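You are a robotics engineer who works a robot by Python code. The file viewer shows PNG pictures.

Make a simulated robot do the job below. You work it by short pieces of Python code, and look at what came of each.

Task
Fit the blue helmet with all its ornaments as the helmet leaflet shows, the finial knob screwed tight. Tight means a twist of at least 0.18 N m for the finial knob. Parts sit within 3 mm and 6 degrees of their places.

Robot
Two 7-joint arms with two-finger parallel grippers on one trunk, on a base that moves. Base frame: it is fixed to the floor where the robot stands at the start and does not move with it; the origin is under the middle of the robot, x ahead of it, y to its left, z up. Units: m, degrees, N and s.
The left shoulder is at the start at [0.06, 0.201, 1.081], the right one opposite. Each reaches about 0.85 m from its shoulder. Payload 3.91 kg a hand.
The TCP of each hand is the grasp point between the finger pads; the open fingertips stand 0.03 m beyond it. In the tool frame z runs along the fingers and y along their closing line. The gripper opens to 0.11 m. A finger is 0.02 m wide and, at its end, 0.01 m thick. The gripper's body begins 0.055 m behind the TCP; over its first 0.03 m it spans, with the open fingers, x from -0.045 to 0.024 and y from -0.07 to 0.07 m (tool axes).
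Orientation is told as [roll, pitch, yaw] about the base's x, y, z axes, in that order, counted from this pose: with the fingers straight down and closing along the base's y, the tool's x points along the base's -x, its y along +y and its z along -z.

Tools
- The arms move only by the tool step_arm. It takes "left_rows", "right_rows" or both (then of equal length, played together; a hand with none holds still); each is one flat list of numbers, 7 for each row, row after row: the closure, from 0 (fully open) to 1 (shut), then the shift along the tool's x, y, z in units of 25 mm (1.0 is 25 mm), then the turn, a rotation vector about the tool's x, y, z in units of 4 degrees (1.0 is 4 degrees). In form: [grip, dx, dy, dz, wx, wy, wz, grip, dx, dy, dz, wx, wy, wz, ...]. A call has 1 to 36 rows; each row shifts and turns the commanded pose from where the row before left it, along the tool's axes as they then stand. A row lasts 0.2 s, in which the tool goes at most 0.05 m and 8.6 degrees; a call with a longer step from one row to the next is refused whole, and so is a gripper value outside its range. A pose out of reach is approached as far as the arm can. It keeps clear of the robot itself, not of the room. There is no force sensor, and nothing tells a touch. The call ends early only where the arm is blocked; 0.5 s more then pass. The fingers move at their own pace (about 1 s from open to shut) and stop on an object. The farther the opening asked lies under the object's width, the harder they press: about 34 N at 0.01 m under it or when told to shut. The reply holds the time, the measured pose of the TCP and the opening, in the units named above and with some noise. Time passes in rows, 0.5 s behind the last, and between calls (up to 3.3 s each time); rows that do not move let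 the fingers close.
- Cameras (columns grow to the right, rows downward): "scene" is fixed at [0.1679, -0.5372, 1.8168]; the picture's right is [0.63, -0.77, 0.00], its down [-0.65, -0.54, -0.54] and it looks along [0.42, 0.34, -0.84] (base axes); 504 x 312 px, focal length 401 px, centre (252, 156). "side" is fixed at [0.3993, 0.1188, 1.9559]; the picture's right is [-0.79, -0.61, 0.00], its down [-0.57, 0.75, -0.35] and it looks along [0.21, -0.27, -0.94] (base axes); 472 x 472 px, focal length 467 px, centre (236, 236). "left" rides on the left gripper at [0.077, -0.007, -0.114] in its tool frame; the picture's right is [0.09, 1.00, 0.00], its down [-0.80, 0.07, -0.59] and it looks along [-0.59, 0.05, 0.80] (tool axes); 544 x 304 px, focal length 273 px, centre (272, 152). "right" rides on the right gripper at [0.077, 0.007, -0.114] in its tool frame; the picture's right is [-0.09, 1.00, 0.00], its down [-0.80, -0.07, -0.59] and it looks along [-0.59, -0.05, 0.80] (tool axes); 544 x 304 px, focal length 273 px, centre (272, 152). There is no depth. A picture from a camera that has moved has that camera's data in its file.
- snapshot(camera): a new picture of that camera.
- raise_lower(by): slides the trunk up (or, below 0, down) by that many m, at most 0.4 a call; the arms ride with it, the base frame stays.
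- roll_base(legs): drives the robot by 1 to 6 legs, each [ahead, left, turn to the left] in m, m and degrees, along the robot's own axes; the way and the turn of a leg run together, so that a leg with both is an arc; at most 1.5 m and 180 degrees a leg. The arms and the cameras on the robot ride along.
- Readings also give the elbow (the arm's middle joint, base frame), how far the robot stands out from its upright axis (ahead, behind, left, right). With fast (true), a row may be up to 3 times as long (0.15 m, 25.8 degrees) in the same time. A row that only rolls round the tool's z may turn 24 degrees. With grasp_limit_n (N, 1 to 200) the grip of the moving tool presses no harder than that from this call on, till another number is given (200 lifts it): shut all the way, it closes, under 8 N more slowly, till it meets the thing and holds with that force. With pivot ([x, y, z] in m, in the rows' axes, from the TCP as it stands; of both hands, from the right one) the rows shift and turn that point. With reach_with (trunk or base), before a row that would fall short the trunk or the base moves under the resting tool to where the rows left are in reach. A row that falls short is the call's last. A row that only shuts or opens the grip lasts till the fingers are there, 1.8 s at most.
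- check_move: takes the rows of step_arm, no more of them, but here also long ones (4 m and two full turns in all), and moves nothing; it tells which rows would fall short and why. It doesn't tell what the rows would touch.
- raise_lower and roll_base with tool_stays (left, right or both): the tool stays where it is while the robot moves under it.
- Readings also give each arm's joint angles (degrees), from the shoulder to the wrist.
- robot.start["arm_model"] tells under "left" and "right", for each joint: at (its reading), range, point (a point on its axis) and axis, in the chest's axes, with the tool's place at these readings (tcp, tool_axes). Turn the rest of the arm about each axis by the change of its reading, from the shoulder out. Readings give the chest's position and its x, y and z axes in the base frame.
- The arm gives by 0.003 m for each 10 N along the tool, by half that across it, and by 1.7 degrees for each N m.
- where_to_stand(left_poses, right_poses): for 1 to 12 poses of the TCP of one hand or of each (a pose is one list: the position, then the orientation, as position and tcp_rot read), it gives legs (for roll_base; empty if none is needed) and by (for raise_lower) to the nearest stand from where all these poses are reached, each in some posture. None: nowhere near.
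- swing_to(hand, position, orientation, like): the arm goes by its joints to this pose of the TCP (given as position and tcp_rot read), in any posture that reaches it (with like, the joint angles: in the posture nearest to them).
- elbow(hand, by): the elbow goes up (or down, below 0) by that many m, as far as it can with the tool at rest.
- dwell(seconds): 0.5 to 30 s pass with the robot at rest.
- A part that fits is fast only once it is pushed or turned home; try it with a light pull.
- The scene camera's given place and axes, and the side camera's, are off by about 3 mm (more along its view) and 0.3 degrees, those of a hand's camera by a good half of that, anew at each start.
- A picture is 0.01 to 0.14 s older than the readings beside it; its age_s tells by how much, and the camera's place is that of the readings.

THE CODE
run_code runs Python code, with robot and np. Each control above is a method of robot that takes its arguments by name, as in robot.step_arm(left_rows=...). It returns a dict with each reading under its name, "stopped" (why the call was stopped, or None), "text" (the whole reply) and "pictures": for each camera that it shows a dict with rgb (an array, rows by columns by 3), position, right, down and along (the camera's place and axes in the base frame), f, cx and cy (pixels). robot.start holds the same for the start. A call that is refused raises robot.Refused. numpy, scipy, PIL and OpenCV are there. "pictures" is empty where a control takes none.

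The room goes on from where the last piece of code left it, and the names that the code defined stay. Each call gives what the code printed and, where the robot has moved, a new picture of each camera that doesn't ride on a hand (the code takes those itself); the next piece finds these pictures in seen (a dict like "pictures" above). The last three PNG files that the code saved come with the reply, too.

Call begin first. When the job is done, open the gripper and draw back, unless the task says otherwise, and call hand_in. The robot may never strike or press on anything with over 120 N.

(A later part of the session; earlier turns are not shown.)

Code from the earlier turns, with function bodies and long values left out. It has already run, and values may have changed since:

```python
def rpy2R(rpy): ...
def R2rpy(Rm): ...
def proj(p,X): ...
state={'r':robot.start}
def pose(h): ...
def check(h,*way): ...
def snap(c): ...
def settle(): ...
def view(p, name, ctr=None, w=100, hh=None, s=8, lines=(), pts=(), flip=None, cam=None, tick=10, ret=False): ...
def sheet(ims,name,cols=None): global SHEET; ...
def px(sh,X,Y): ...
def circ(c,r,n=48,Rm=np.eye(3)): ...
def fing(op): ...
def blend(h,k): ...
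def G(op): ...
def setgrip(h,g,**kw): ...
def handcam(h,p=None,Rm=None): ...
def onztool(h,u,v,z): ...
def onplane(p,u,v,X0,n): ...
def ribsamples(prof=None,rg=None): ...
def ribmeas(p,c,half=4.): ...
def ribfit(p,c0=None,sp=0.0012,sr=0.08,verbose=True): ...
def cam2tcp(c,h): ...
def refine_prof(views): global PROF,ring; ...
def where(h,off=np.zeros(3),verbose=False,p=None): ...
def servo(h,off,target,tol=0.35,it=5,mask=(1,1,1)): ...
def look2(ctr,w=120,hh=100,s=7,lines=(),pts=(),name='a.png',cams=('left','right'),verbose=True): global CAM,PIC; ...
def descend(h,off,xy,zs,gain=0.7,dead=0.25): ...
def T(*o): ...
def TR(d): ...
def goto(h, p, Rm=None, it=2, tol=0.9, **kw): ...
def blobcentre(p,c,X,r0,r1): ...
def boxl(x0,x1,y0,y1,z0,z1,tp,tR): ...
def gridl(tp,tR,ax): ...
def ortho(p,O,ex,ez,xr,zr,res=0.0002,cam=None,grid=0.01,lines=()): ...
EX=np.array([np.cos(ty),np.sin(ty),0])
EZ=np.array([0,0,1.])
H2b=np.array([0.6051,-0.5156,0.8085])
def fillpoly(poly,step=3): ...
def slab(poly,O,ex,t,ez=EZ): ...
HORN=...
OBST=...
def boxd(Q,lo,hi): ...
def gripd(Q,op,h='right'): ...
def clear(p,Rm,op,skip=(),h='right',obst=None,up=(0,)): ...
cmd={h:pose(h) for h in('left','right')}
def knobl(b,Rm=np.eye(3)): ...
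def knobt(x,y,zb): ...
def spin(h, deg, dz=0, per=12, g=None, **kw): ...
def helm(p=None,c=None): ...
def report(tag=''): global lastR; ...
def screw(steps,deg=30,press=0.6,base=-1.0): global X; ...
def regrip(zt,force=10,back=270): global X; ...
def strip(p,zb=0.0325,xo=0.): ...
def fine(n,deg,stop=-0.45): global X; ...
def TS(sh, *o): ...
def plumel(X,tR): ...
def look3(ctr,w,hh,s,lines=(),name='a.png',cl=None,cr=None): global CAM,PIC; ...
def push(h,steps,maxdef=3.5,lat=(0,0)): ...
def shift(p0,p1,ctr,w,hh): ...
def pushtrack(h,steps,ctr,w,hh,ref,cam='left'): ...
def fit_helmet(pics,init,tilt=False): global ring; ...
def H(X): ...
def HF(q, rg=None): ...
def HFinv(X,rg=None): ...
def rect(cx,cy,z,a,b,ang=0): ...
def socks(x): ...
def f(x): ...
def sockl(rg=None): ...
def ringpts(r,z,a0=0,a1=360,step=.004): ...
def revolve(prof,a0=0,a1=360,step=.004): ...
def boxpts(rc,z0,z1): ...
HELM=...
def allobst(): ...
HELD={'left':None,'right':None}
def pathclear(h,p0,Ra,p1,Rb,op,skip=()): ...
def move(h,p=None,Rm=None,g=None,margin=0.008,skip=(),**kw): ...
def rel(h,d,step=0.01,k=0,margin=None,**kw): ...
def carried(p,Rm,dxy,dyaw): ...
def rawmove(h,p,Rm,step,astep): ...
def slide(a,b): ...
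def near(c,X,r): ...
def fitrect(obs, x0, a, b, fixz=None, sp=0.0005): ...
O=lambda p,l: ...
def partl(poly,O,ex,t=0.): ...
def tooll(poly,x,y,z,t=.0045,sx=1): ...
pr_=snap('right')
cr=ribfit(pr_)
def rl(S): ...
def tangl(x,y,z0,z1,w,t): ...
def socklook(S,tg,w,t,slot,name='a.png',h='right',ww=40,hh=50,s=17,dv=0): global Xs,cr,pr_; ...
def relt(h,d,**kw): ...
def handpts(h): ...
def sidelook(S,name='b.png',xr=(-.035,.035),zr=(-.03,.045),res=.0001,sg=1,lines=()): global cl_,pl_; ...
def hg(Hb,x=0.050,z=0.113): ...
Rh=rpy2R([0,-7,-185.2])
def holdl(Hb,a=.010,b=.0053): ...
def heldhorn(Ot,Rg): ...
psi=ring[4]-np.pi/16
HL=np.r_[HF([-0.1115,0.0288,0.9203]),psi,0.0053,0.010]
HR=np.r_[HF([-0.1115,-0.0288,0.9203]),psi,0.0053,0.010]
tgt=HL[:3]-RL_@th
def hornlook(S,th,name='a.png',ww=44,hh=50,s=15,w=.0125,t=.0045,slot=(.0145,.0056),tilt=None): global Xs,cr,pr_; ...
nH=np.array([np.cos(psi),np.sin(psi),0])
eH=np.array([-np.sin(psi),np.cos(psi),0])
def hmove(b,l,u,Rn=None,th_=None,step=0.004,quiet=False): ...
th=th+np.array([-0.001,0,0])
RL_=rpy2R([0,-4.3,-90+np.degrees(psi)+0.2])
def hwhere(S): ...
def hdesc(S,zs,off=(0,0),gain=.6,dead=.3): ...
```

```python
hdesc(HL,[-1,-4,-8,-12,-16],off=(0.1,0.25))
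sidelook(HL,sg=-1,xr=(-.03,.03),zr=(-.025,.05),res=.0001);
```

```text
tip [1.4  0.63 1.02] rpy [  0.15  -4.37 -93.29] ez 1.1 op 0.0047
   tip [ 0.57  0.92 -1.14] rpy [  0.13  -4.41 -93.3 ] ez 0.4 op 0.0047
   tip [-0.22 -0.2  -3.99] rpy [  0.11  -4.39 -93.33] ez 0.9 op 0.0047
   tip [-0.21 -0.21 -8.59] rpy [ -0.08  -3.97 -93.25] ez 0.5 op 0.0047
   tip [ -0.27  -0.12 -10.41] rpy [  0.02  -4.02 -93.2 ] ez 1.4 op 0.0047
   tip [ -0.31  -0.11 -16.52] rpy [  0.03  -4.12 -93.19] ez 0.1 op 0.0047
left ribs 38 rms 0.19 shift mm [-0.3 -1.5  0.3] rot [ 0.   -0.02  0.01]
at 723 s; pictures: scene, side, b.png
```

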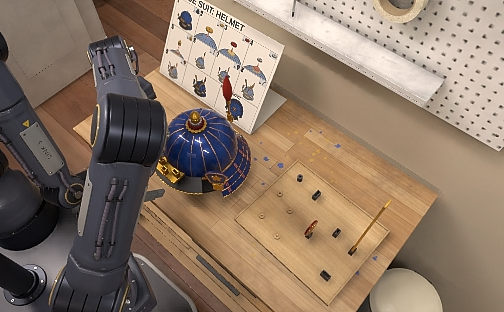

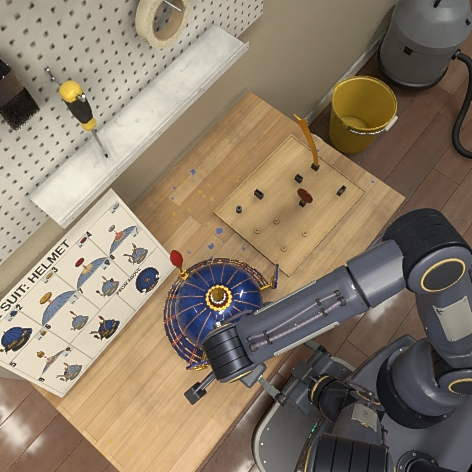

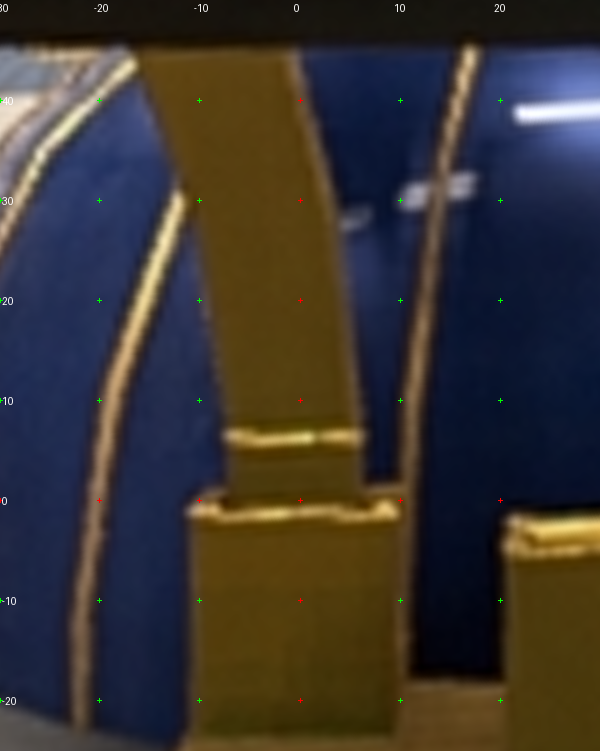

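```python
for u in (2.5,2,1.5,1.5,1.5,1.2):
    hmove(0,0,-u,quiet=True,step=0.003);d=hwhere(HL)
    if pose('right')[0][2]-cmd['right'][0][2]>0.0038: break
sidelook(HL,sg=-1,xr=(-.03,.03),zr=(-.025,.05),res=.0001)
hornlook(HL,th,ww=70,hh=80,s=9)
```

```text
tip [ -0.32  -0.12 -18.5 ] rpy [ -0.22  -4.26 -93.25] ez 1.8 op 0.0047
   tip [  0.37  -0.01 -20.91] rpy [ -0.28  -4.25 -93.3 ] ez -0.6 op 0.0047
   tip [  0.41  -0.1  -21.17] rpy [ -0.18  -4.55 -93.27] ez 0.3 op 0.0047
   tip [  0.47  -0.2  -21.3 ] rpy [ -0.12  -4.61 -93.24] ez 1.7 op 0.0047
   tip [  0.4   -0.12 -21.25] rpy [ -0.14  -4.71 -93.28] ez 3.1 op 0.0047
   tip [  0.53  -0.23 -21.31] rpy [ -0.06  -4.71 -93.28] ez 4.2 op 0.0047
left ribs 38 rms 0.2 shift mm [-0.3 -1.4  0.3] rot [ 0.   -0.02  0.01]
right ribs 135 rms 0.1 shift mm [ 0.5  1.2 -0.6] rot [ 0.07 -0.02 -0.14]
tip-socket (back,left,up) [  0.51  -0.22 -21.3 ] rpy [ -0.06  -4.71 -93.28]
at 725 s; pictures: scene, side, b.png, a.png
```

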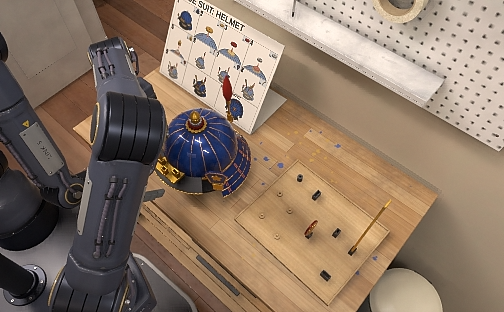

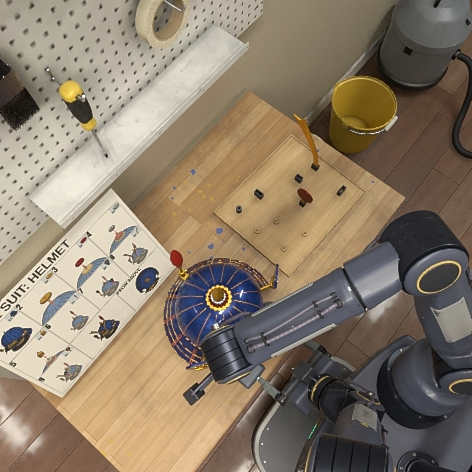

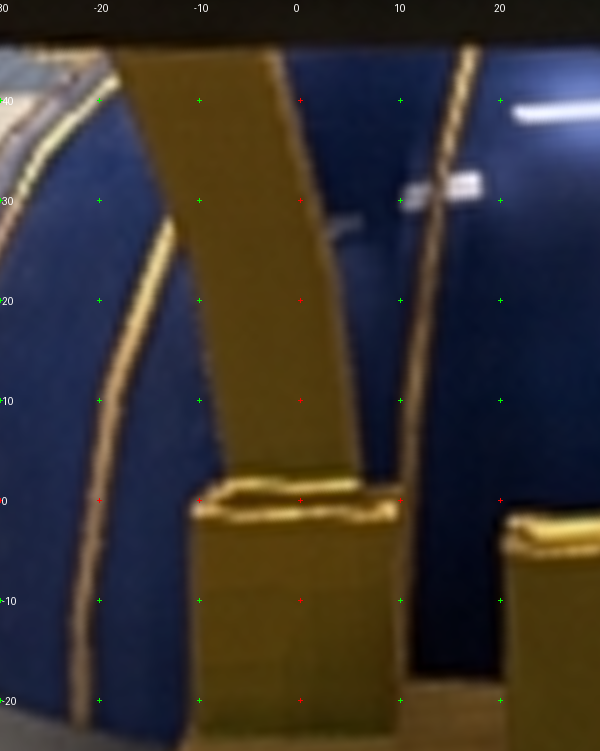

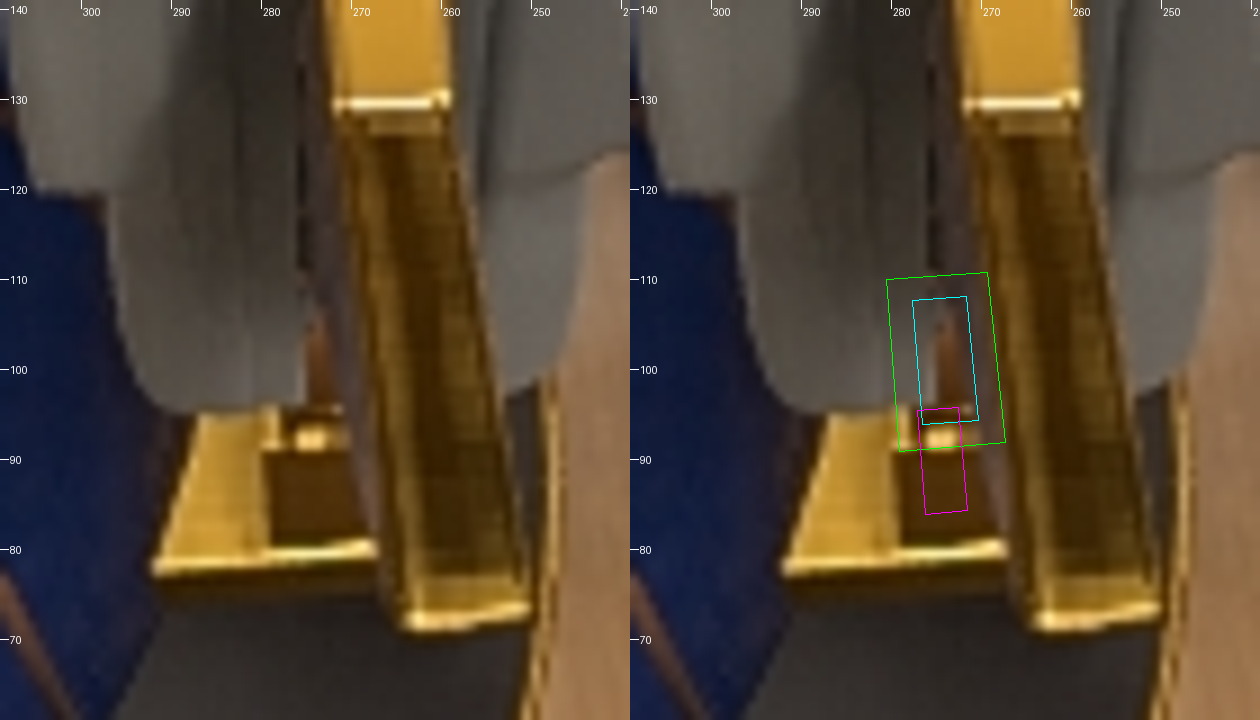

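```python
hmove(0,0,3.6,quiet=True);hwhere(HL)
setgrip('right',G(0.010));setgrip('right',G(0.028));HELD['right']=None
hornlook(HL,th,ww=110,hh=130,s=6,name='c.png')
rel('right',[0,0,30],step=0.008)
rel('right',[0,0,70],step=0.015)
HELM['hornL']=HFinv(np.r_[slab(HORN,HL[:3]-[0,0,.001],eH,.012),slab(HORN,HL[:3]-[0,0,.001],eH,.002)])
settle()
sidelook(HL,sg=-1,xr=(-.04,.07),zr=(-.025,.05),res=.00013,lines=[[(-x/1e3,z/1e3-.001) for x,z in HORN]])
p=snap('right');c=ribfit(p);L=partl(HORN,HL[:3]-[0,0,.001],eH,.0045)
sheet([view(p,None,(272,70),110,140,6,cam=c),view(p,None,(272,70),110,140,6,lines=L,cam=c)],'a.png')
```

```text
tip [  0.58  -0.3  -21.31] rpy [ -0.04  -4.56 -93.25] ez 0.9 op 0.0047
right opening 0.0091 [0.4518, 0.0503, 1.0318] [0.1, -4.2, -93.3] None
right opening 0.0283 [0.4502, 0.0508, 1.0325] [0.0, -4.2, -93.3] None
right ribs 122 rms 0.1 shift mm [ 0.6  2.1 -0.1] rot [ 0.07 -0.04 -0.04]
tip-socket (back,left,up) [  0.16   0.24 -23.3 ] rpy [  0.09  -4.16 -93.21]
right [0.451, 0.0526, 1.0614] [0.1, -4.2, -93.3] err [ 0.3  1.4 -0.2] [ 0.1 -0.1  0. ] op 0.0283 J [-29.1, 39.3, 22.1, 89.0, -30.4, 76.0, 155.4] t 729.2
right [0.4508, 0.0521, 1.1347] [0.1, -4.1, -93.2] err [0.1 0.9 3.1] [ 0.2 -0.1  0.1] op 0.0283 J [-30.2, 36.2, 24.9, 80.4, -28.5, 87.6, 153.2] t 730.6
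left ribs 38 rms 0.19 shift mm [-0.4 -1.5  0.3] rot [ 0.   -0.02  0.02]
right ribs 145 rms 0.07 shift mm [ 1.4  1.6 -0.2] rot [ 0.05  0.02 -0.09]
at 731 s; pictures: scene, side, c.png, b.png, a.png
```

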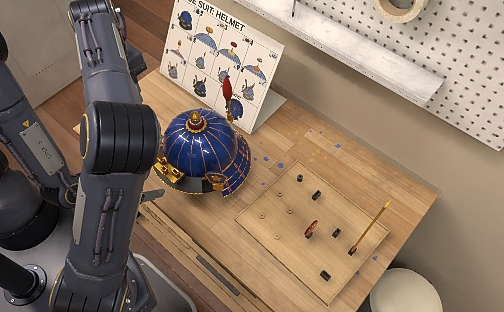

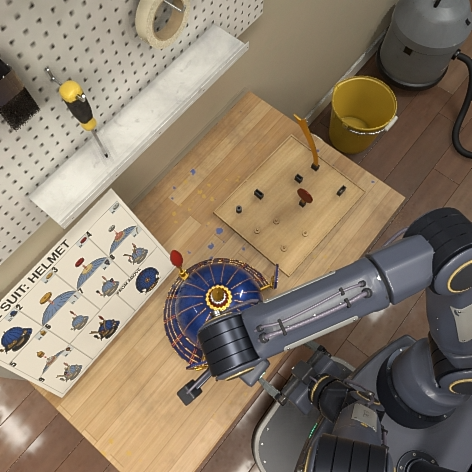

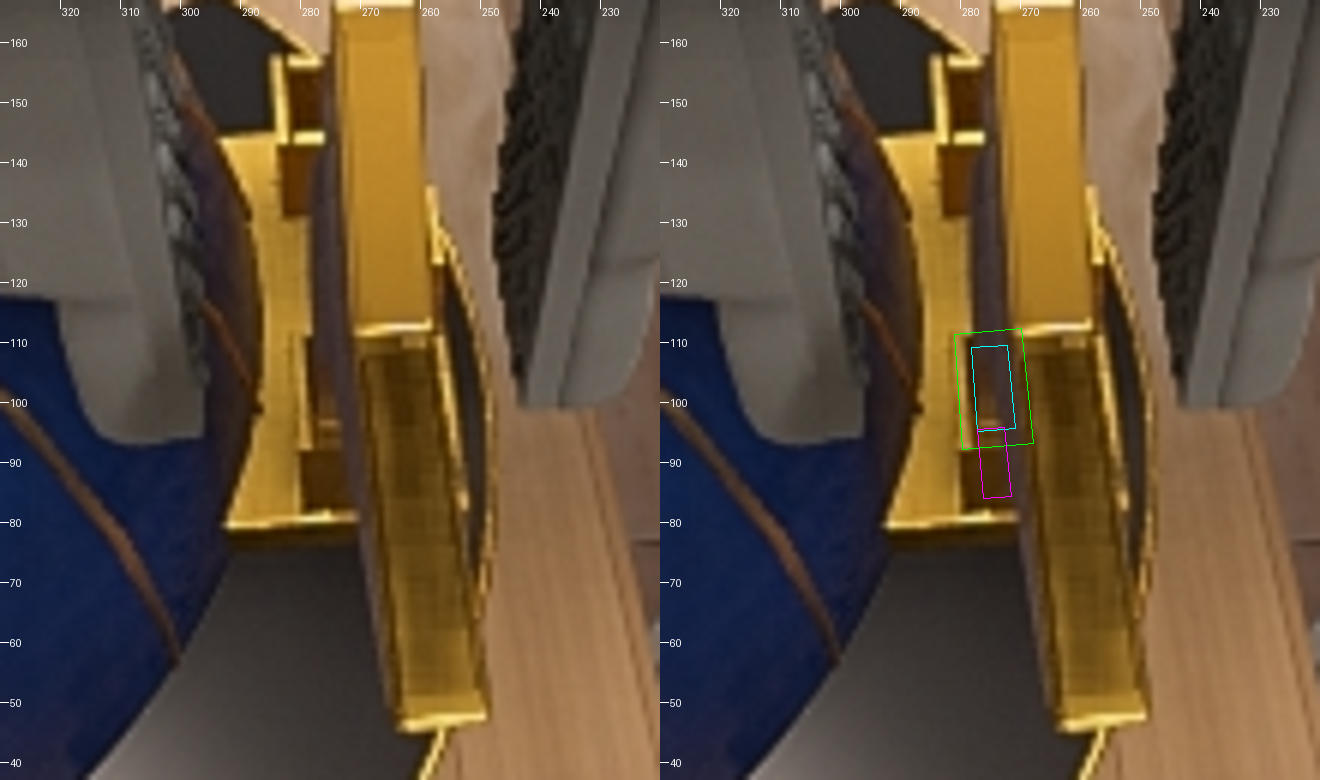

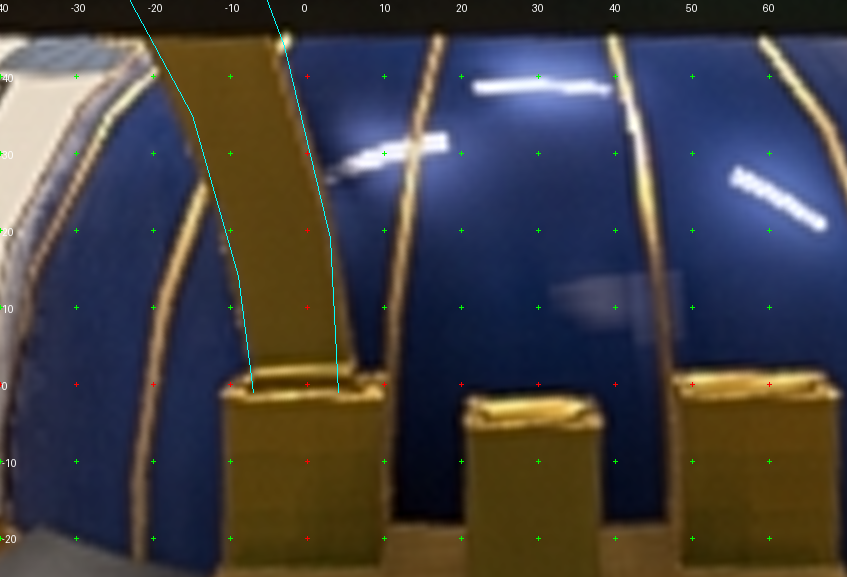

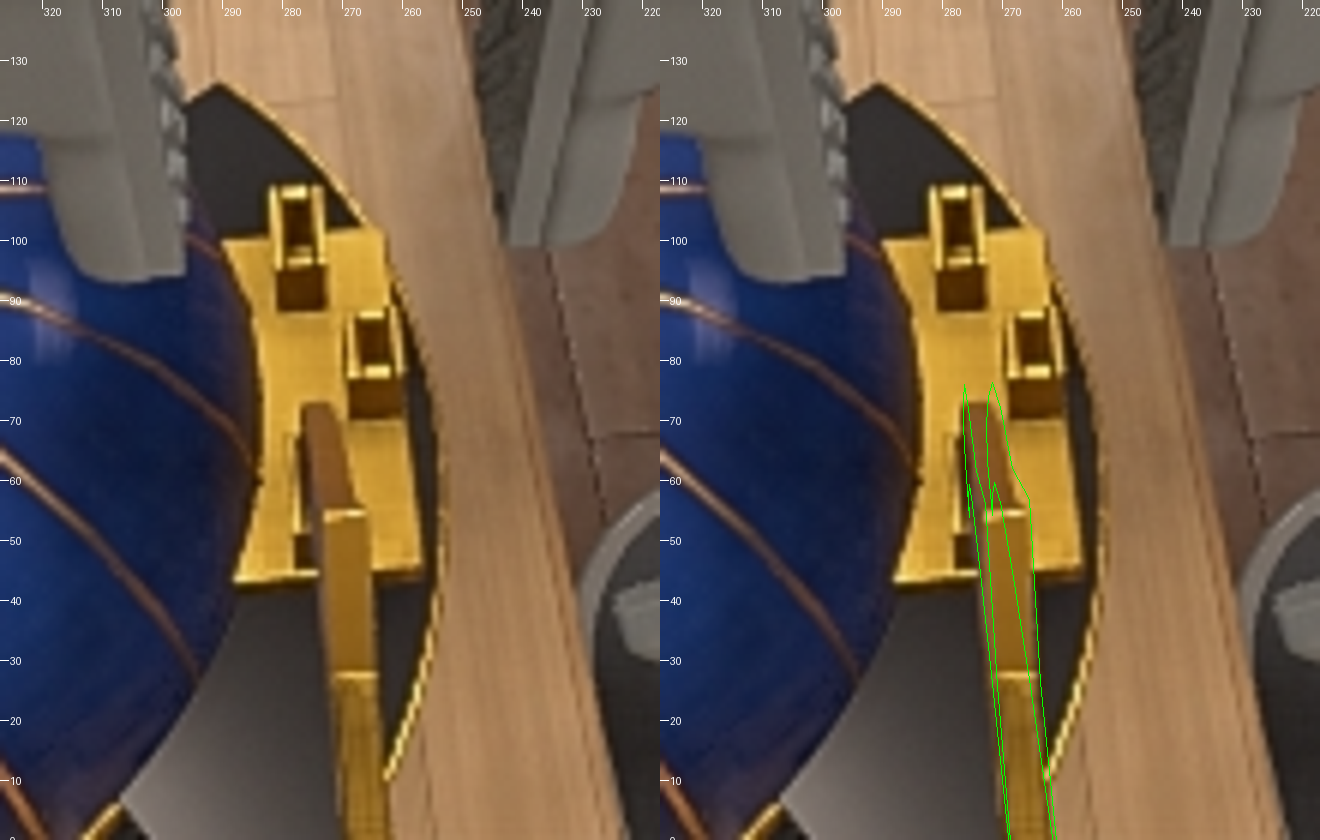

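```python
move('right',[0.44,-0.05,1.16],[0,-4,-95],step=0.025)
move('right',[0.47,-0.25,1.14],[0,-4,-115],step=0.025)
move('right',[0.57,-0.45,1.06],[0,-3,-175],step=0.025)
pre=hg(H2b)-0.03*EX+[0,0,.075]
check('right',(pre,Rh),(hg(H2b)+[0,0,.035],Rh),(hg(H2b),Rh))
move('right',pre,Rh,g=G(0.026),step=0.02)
settle();p=snap('right')
L=partl(HORN,H2b,EX,.0045)+[holdl(H2b)]
sheet([view(p,None,(272,70),90,140,6),view(p,None,(272,70),90,140,6,lines=L)],'a.png')
```

```text
[clear (0.0303, 'hornL', 'tip', np.float64(0.0)) ] right [0.44, -0.0485, 1.1602] [0.0, -3.8, -94.8] err [0.  1.5 0.2] [ 0.2 -0.   0.2] op 0.0283 J [-21.1, 21.2, 23.2, 90.2, -25.0, 88.1, 143.6] t 732.6
[clear (0.1267, 'hornL', 'tip', np.float64(0.0)) ] right [0.4703, -0.2499, 1.1408] [0.1, -3.9, -114.7] err [0.3 0.1 0.8] [ 0.  -0.1  0.3] op 0.0283 J [-1.8, 9.4, 8.9, 94.1, -24.6, 83.4, 130.0] t 735.3
[clear (9,) ] right [0.5683, -0.4474, 1.0616] [0.1, -3.1, -175.2] err [-1.7  2.6  1.6] [-0.1  0.1 -0.2] op 0.0283 J [16.5, 31.3, -5.7, 64.5, -17.5, 80.1, 156.7] t 738.1
every row is in reach
[clear (0.0369, 'horn2', 'tip', np.float64(1.0)) ] right [0.6253, -0.5177, 0.9957] [0.2, -6.8, 174.8] err [ 0.3 -0.3 -0.8] [-0.2 -0.2  0. ] op 0.0262 J [23.5, 54.6, -8.2, 31.0, -13.9, 91.3, 157.5] t 739.8
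at 740 s; pictures: scene, side, a.png
```

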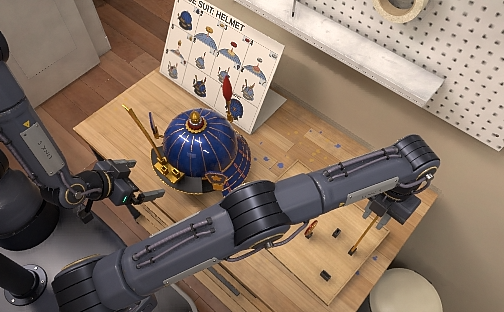

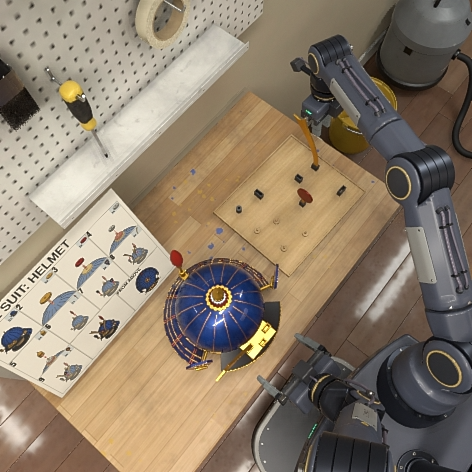

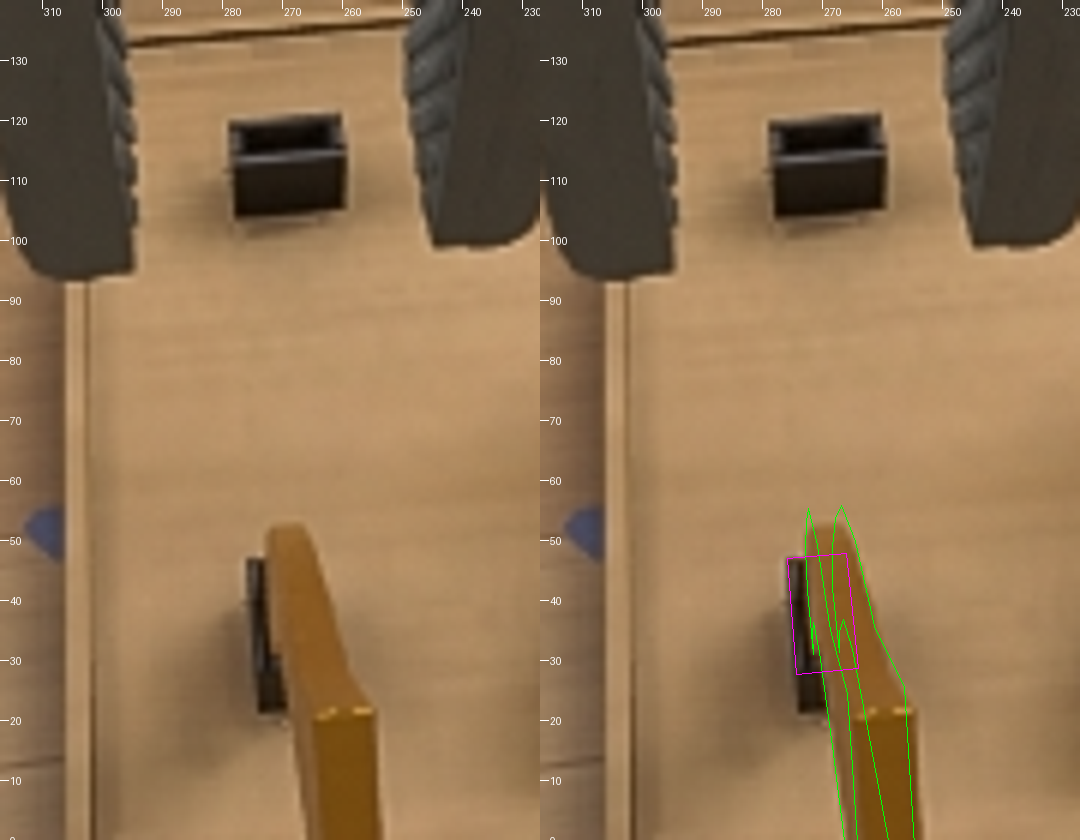

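```python
move('right',hg(H2b)+[0,0,0.03],Rh,step=0.01,margin=0.005)
move('right',hg(H2b),Rh,step=0.006,margin=0.005)
settle();p=snap('right');tp,tR=pose('right');print((H2b-tp)@tR*1e3)
L=partl(HORN,H2b,EX,.0045)+[holdl(H2b)]
sheet([view(p,None,(272,120),110,140,6),view(p,None,(272,120),110,140,6,lines=L)],'a.png')
```

```text
[clear (0.0106, 'horn2', 'fing', np.float64(1.0)) ] right [0.6576, -0.5203, 0.9525] [0.2, -6.8, 174.8] err [ 2.7 -0.2  1. ] [-0.2 -0.2  0. ] op 0.0262 J [25.4, 69.9, -8.1, 8.0, -13.1, 98.8, 155.9] t 742.0
[clear (0.0106, 'horn2', 'fing', np.float64(1.0)) ] right [0.6557, -0.5224, 0.9223] [-0.2, -7.2, 174.8] err [ 0.8 -2.3  0.8] [ 0.2  0.2 -0. ] op 0.0262 J [26.1, 70.2, -8.0, 12.9, -12.8, 94.1, 156.4] t 744.3
[-36.3753  -2.2671 119.4092]
at 745 s; pictures: scene, side, a.png
```

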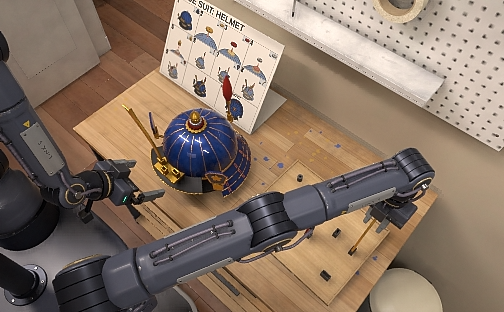

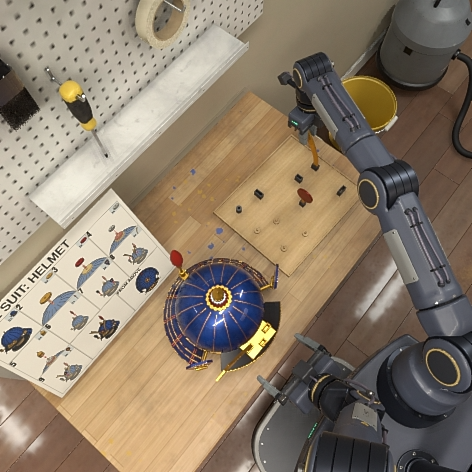

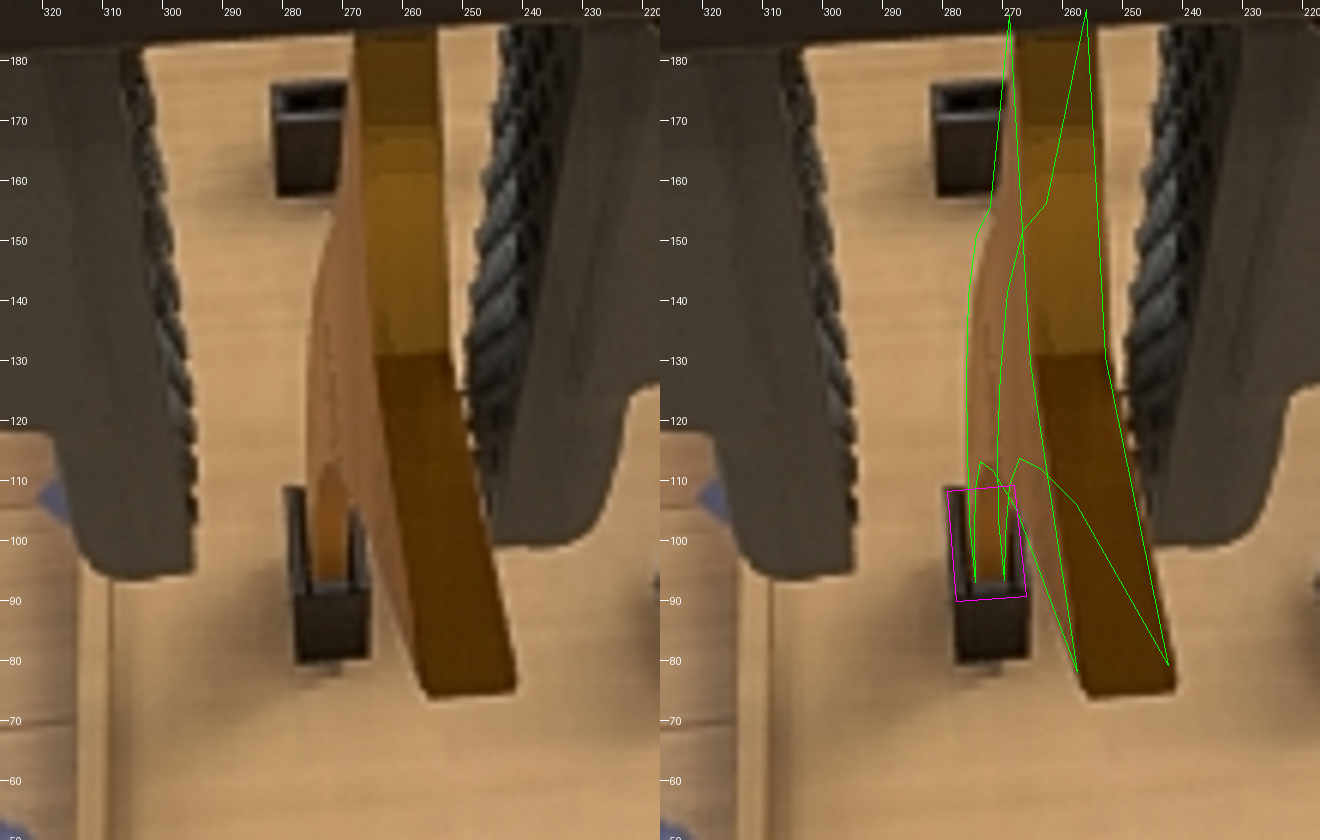

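```python
relt('right',[0,-1.4,0])
setgrip('right',G(0.009));setgrip('right',1.0)
settle();p0=snap('right');tp,tR=pose('right');Ot=(H2b-tp)@tR;Rg=tR.copy();print(Ot*1e3)
hornpts=OBST.pop('horn2')
for d in (3,6,8,10):
    rel('right',[0,0,d],step=0.004)
settle();p1=snap('right')
sheet([view(p0,None,(272,100),70,90,10),view(p1,None,(272,100),70,90,10)],'a.png')
```

```text
right [0.6553, -0.5219, 0.9222] [-0.2, -7.2, 174.7] err [-0.  -2.4  0.4] [ 0.1  0.1 -0.1] op 0.0262 J [26.0, 69.6, -8.0, 14.1, -12.8, 93.4, 156.6] t 745.3
right opening 0.0083 [0.6549, -0.5214, 0.9225] [-0.2, -7.3, 174.7] None
right opening 0.0044 [0.6549, -0.5209, 0.9224] [0.1, -7.0, 174.9] None
[-34.9502  -0.1497 117.3339]
right [0.6557, -0.5201, 0.9248] [0.1, -7.0, 174.9] err [ 0.4 -0.6  0. ] [-0.2 -0.1  0.1] op 0.0044 J [25.6, 68.7, -8.1, 15.7, -12.9, 92.6, 157.0] t 748.0
right [0.6561, -0.5206, 0.9317] [-0.2, -6.9, 174.7] err [ 0.8 -1.1  0.9] [ 0.1 -0.2 -0.1] op 0.0044 J [25.7, 69.1, -8.1, 13.4, -12.8, 94.4, 156.6] t 748.8
right [0.6564, -0.5204, 0.939] [0.1, -7.0, 174.8] err [ 1.1 -0.9  0.2] [-0.2 -0.1  0. ] op 0.0044 J [25.4, 68.7, -8.2, 13.1, -12.9, 95.1, 156.6] t 749.6
right [0.656, -0.5202, 0.947] [0.1, -7.0, 174.8] err [ 0.7 -0.7 -1.8] [-0.2 -0.1  0. ] op 0.0044 J [25.3, 68.6, -8.3, 11.6, -12.9, 96.7, 156.2] t 750.7
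at 751 s; pictures: scene, side, a.png
```

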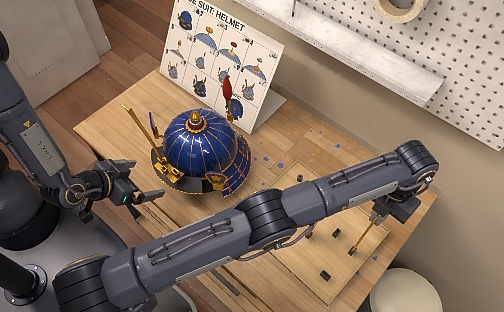

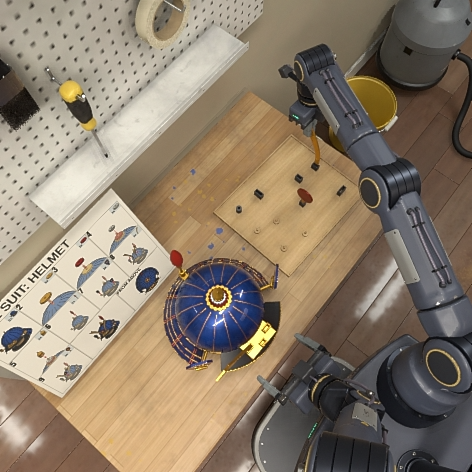

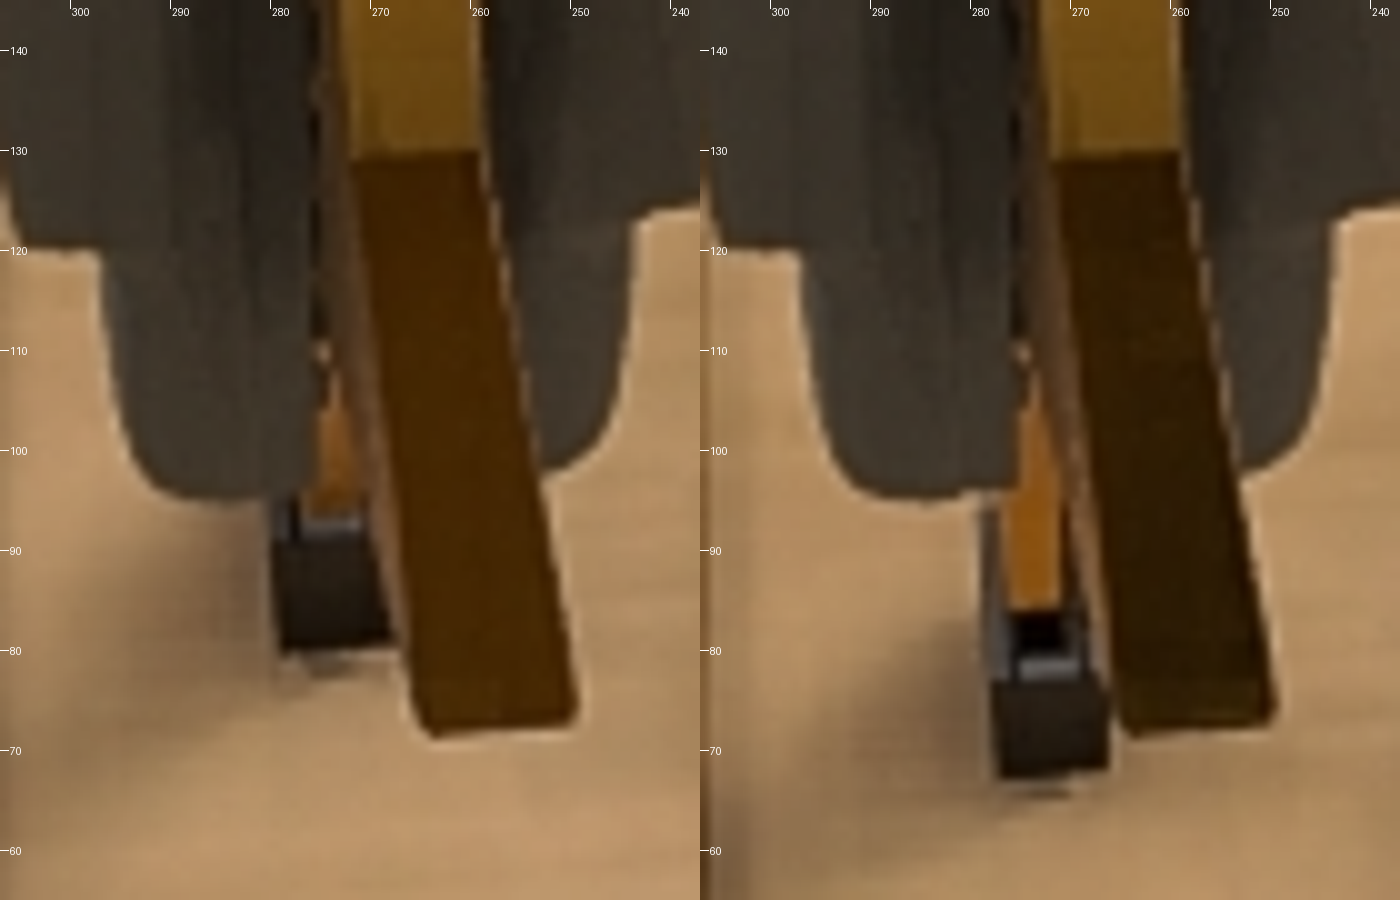

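```python
HELD['right']=heldhorn(Ot,Rg)
rel('right',[0,0,9],step=0.004)
move('right',[0.635,-0.515,0.985],[0,-5,-185.2],step=0.01,margin=None)
move('right',[0.58,-0.50,1.05],[0,-4.3,-180],step=0.02)
move('right',[0.50,-0.40,1.12],[0,-4.3,-110],step=0.025,astep=7)
move('right',[0.46,-0.33,1.14],[0,-4.3,-10],step=0.025,astep=7)
RR_=rpy2R([0,-4.3,90+np.degrees(psi)])
move('right',[0.45,-0.27,1.14],RR_,step=0.025,astep=7)
tgt=HR[:3]-RR_@th;print(tgt)
check('right',(tgt+[0,0,.07],RR_),(tgt-[0,0,.025],RR_))
```

```text
right [0.6563, -0.5209, 0.9587] [0.1, -7.0, 174.8] err [ 1.  -1.4  0.9] [-0.2 -0.1  0. ] op 0.0044 J [25.2, 69.4, -8.3, 8.1, -12.9, 99.4, 155.8] t 752.2
right [0.6343, -0.5148, 0.9845] [0.0, -5.1, 174.9] err [-0.7  0.2 -0.5] [0.  0.1 0.1] op 0.0044 J [23.4, 55.7, -8.4, 30.8, -12.7, 88.9, 157.8] t 754.1
[clear (0.0415, 'holders', 'held', np.float64(0.0)) ] right [0.5788, -0.5009, 1.0501] [-0.1, -4.5, 179.9] err [-1.2 -0.9  0.1] [ 0.1  0.2 -0.1] op 0.0044 J [21.8, 38.4, -6.4, 51.1, -15.9, 85.5, 154.6] t 755.6
[clear (0.1062, 'crest', 'held', np.float64(0.03)) ] right [0.4975, -0.3999, 1.1205] [0.2, -4.2, -109.9] err [-2.5  0.1  0.5] [ 0.  -0.2  0.1] op 0.0044 J [15.8, 14.0, 3.9, 82.3, -25.2, 80.5, 101.4] t 758.2
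[clear (0.1388, 'crest', 'held', np.float64(0.43)) ] right [0.4624, -0.3305, 1.1384] [0.1, -4.2, -10.1] err [ 2.4 -0.5 -1.6] [ 0.1  0.1 -0.1] op 0.0044 J [16.6, 3.1, 12.7, 95.5, -21.7, 76.4, 9.4] t 761.7
[clear (0.0828, 'plateA', 'held', np.float64(1.0)) ] right [0.4489, -0.2685, 1.1405] [0.1, -4.3, 86.5] err [-1.1  1.5  0.5] [0.  0.1 0. ] op 0.0044 J [14.0, 3.8, 17.7, 97.4, -17.2, 80.2, -79.9] t 765.0
[ 0.4434 -0.0958  1.0552]
every row is in reach
at 765 s; pictures: scene, side
```

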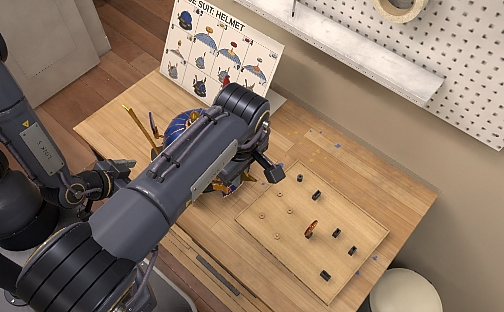

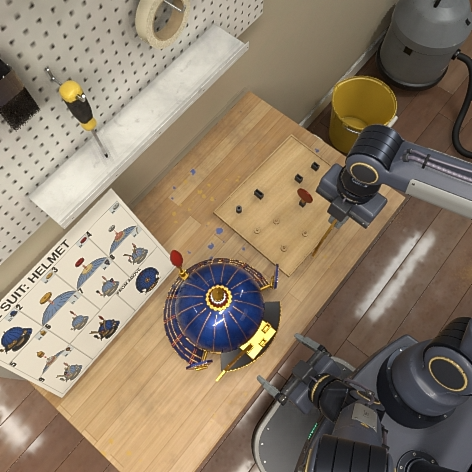

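```python
move('right',tgt+[0,0,.075],RR_,step=0.02)
move('right',tgt+[0,0,.011],RR_,step=0.01,margin=0.004)
settle()
sidelook(HR,sg=-1,xr=(-.03,.03),zr=(-.025,.05),res=.0001)
hornlook(HR,th)
```

```text
[clear (0.0496, 'dome', 'held', np.float64(1.0)) ] right [0.4403, -0.0988, 1.1269] [0.1, -4.3, 86.4] err [-3.1 -3.  -3.3] [ 0.   0.1 -0.1] op 0.0044 J [-0.8, 14.8, 33.0, 100.4, -21.9, 77.0, -46.2] t 767.8
[clear (0.0102, 's_hr', 'held', np.float64(1.0)) ] right [0.4432, -0.0969, 1.064] [0.0, -4.3, 86.4] err [-0.2 -1.1 -2.2] [ 0.  -0.  -0.1] op 0.0044 J [0.1, 18.9, 30.6, 107.8, -25.7, 66.1, -44.1] t 769.6
left ribs 33 rms 0.19 shift mm [-0.3 -0.9  0.9] rot [-0.01 -0.01  0.01]
right ribs 140 rms 0.1 shift mm [ 1.   1.  -0.2] rot [ 0.09  0.03 -0.05]
tip-socket (back,left,up) [ 0.17 -0.91  9.56] rpy [ 0.11 -4.2  86.44]
at 770 s; pictures: scene, side, b.png, a.png
```

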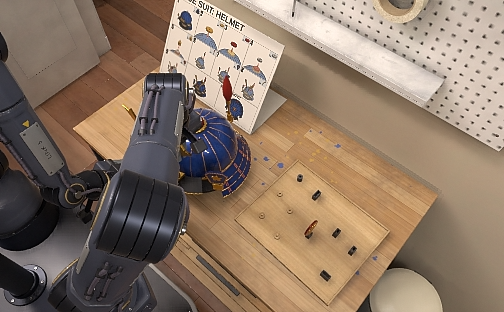

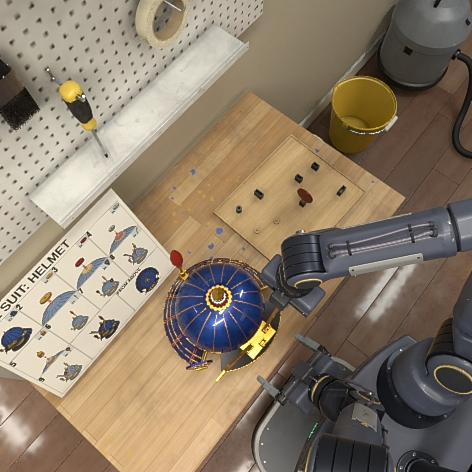

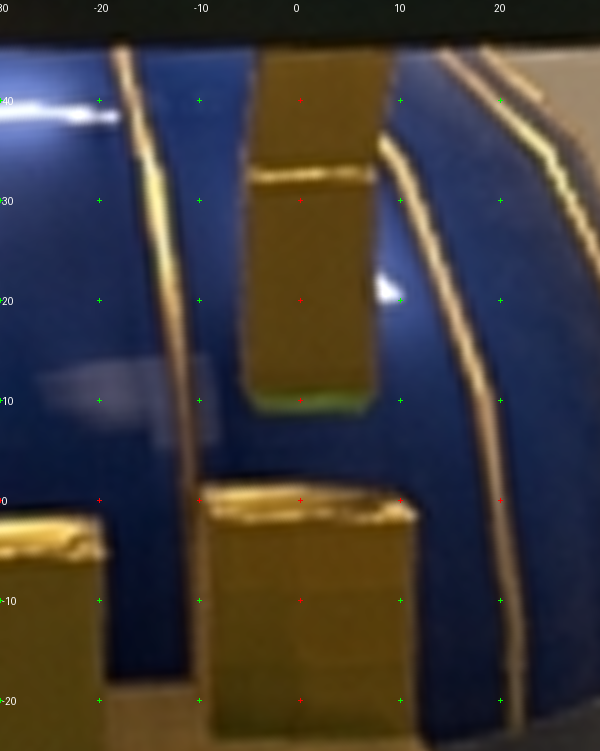

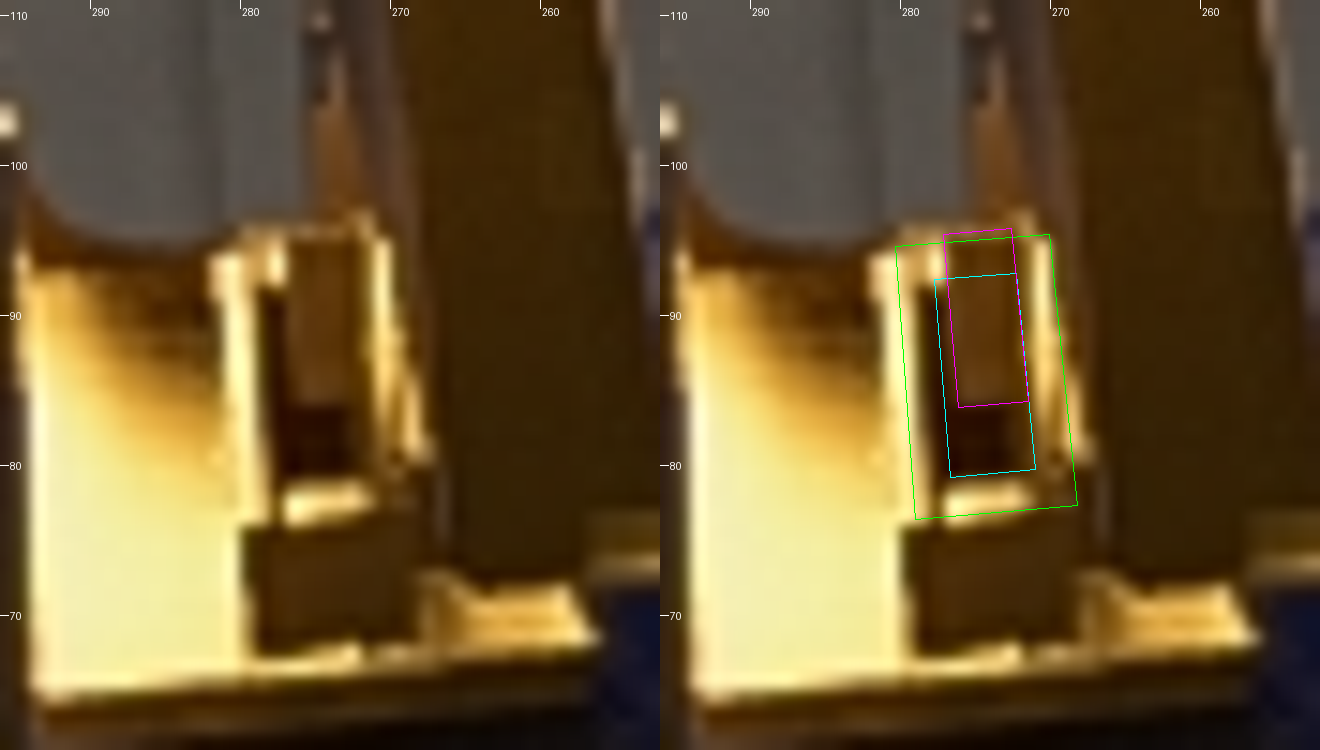

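```python
d=hdesc(HR,[4,1,-1.5,-4,-8,-12,-16],off=(-0.45,-0.8))
sidelook(HR,sg=-1,xr=(-.03,.03),zr=(-.025,.05),res=.0001);
```

```text
tip [ 0.17 -0.92  9.57] rpy [ 0.11 -4.2  86.44] ez -1.2 op 0.0044
   tip [-1.17  0.32  3.88] rpy [ 0.13 -4.21 86.43] ez -1.2 op 0.0044
   tip [-0.97 -0.69  0.61] rpy [ 0.15 -4.21 86.45] ez -1.2 op 0.0044
   tip [-0.63 -0.57 -0.51] rpy [ 0.15 -4.27 86.42] ez -0.3 op 0.0044
   tip [-0.32 -0.42 -4.46] rpy [ 0.25 -4.23 86.42] ez -0.2 op 0.0044
   tip [-0.08 -0.27 -8.71] rpy [ 0.14 -4.37 86.53] ez -0.5 op 0.0044
   tip [ -0.18  -0.33 -10.89] rpy [ 0.03 -4.67 86.53] ez -0.2 op 0.0044
   tip [ -0.02  -0.16 -16.39] rpy [ 0.33 -4.46 86.53] ez -1.1 op 0.0044
left ribs 31 rms 0.18 shift mm [-0.4 -1.   0.8] rot [-0.01 -0.01  0.01]
at 775 s; pictures: scene, side, b.png
```

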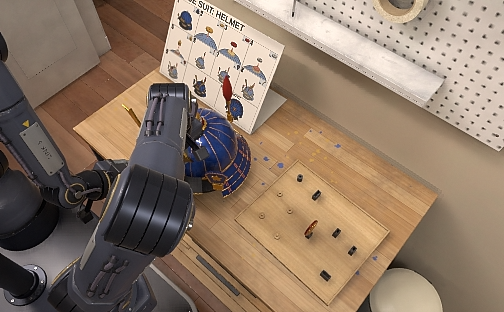

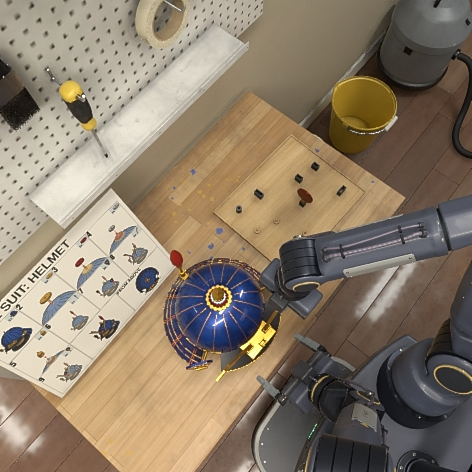

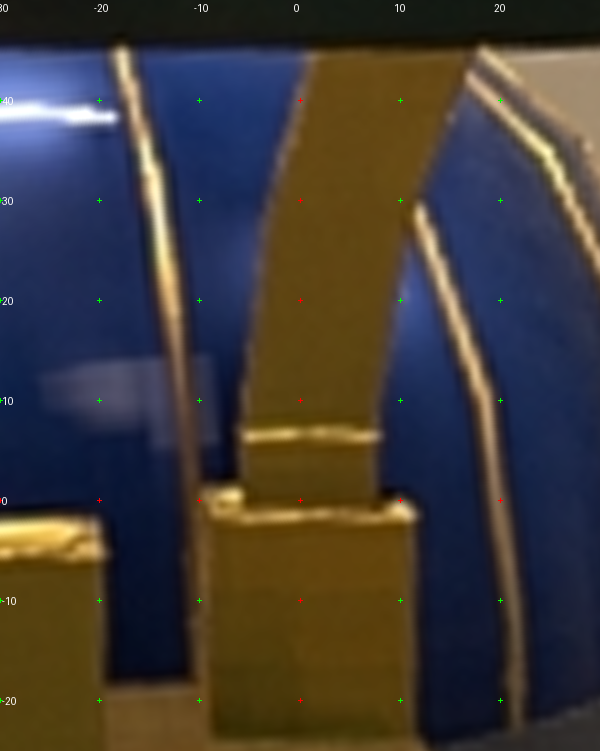

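```python
for i,u in enumerate((2.5,2,1.5,1.5,1.5,1.2,1.2)):
    hmove(0.3*(i==0),0.4*(i==0),-u,quiet=True,step=0.003);d=hwhere(HR)
    if pose('right')[0][2]-cmd['right'][0][2]>0.0036: break
sidelook(HR,sg=-1,xr=(-.07,.03),zr=(-.025,.05),res=.0001);
```

```text
tip [ -0.01  -0.18 -19.69] rpy [ 0.33 -4.25 86.51] ez -1.0 op 0.0044
   tip [  0.09  -0.19 -20.69] rpy [-0.02 -4.22 86.56] ez 0.3 op 0.0044
   tip [ -0.15  -0.37 -21.39] rpy [ 0.28 -4.25 86.63] ez 0.3 op 0.0044
   tip [ -0.21  -0.43 -21.28] rpy [ 0.35 -4.35 86.67] ez 1.7 op 0.0044
   tip [ -0.22  -0.3  -21.27] rpy [ 0.51 -4.57 86.81] ez 2.7 op 0.0044
   tip [ -0.18  -0.2  -21.34] rpy [ 0.52 -4.61 86.86] ez 3.8 op 0.0044
left ribs 31 rms 0.21 shift mm [-0.3 -1.   0.8] rot [-0.01 -0.01  0.01]
at 778 s; pictures: scene, side, b.png
```

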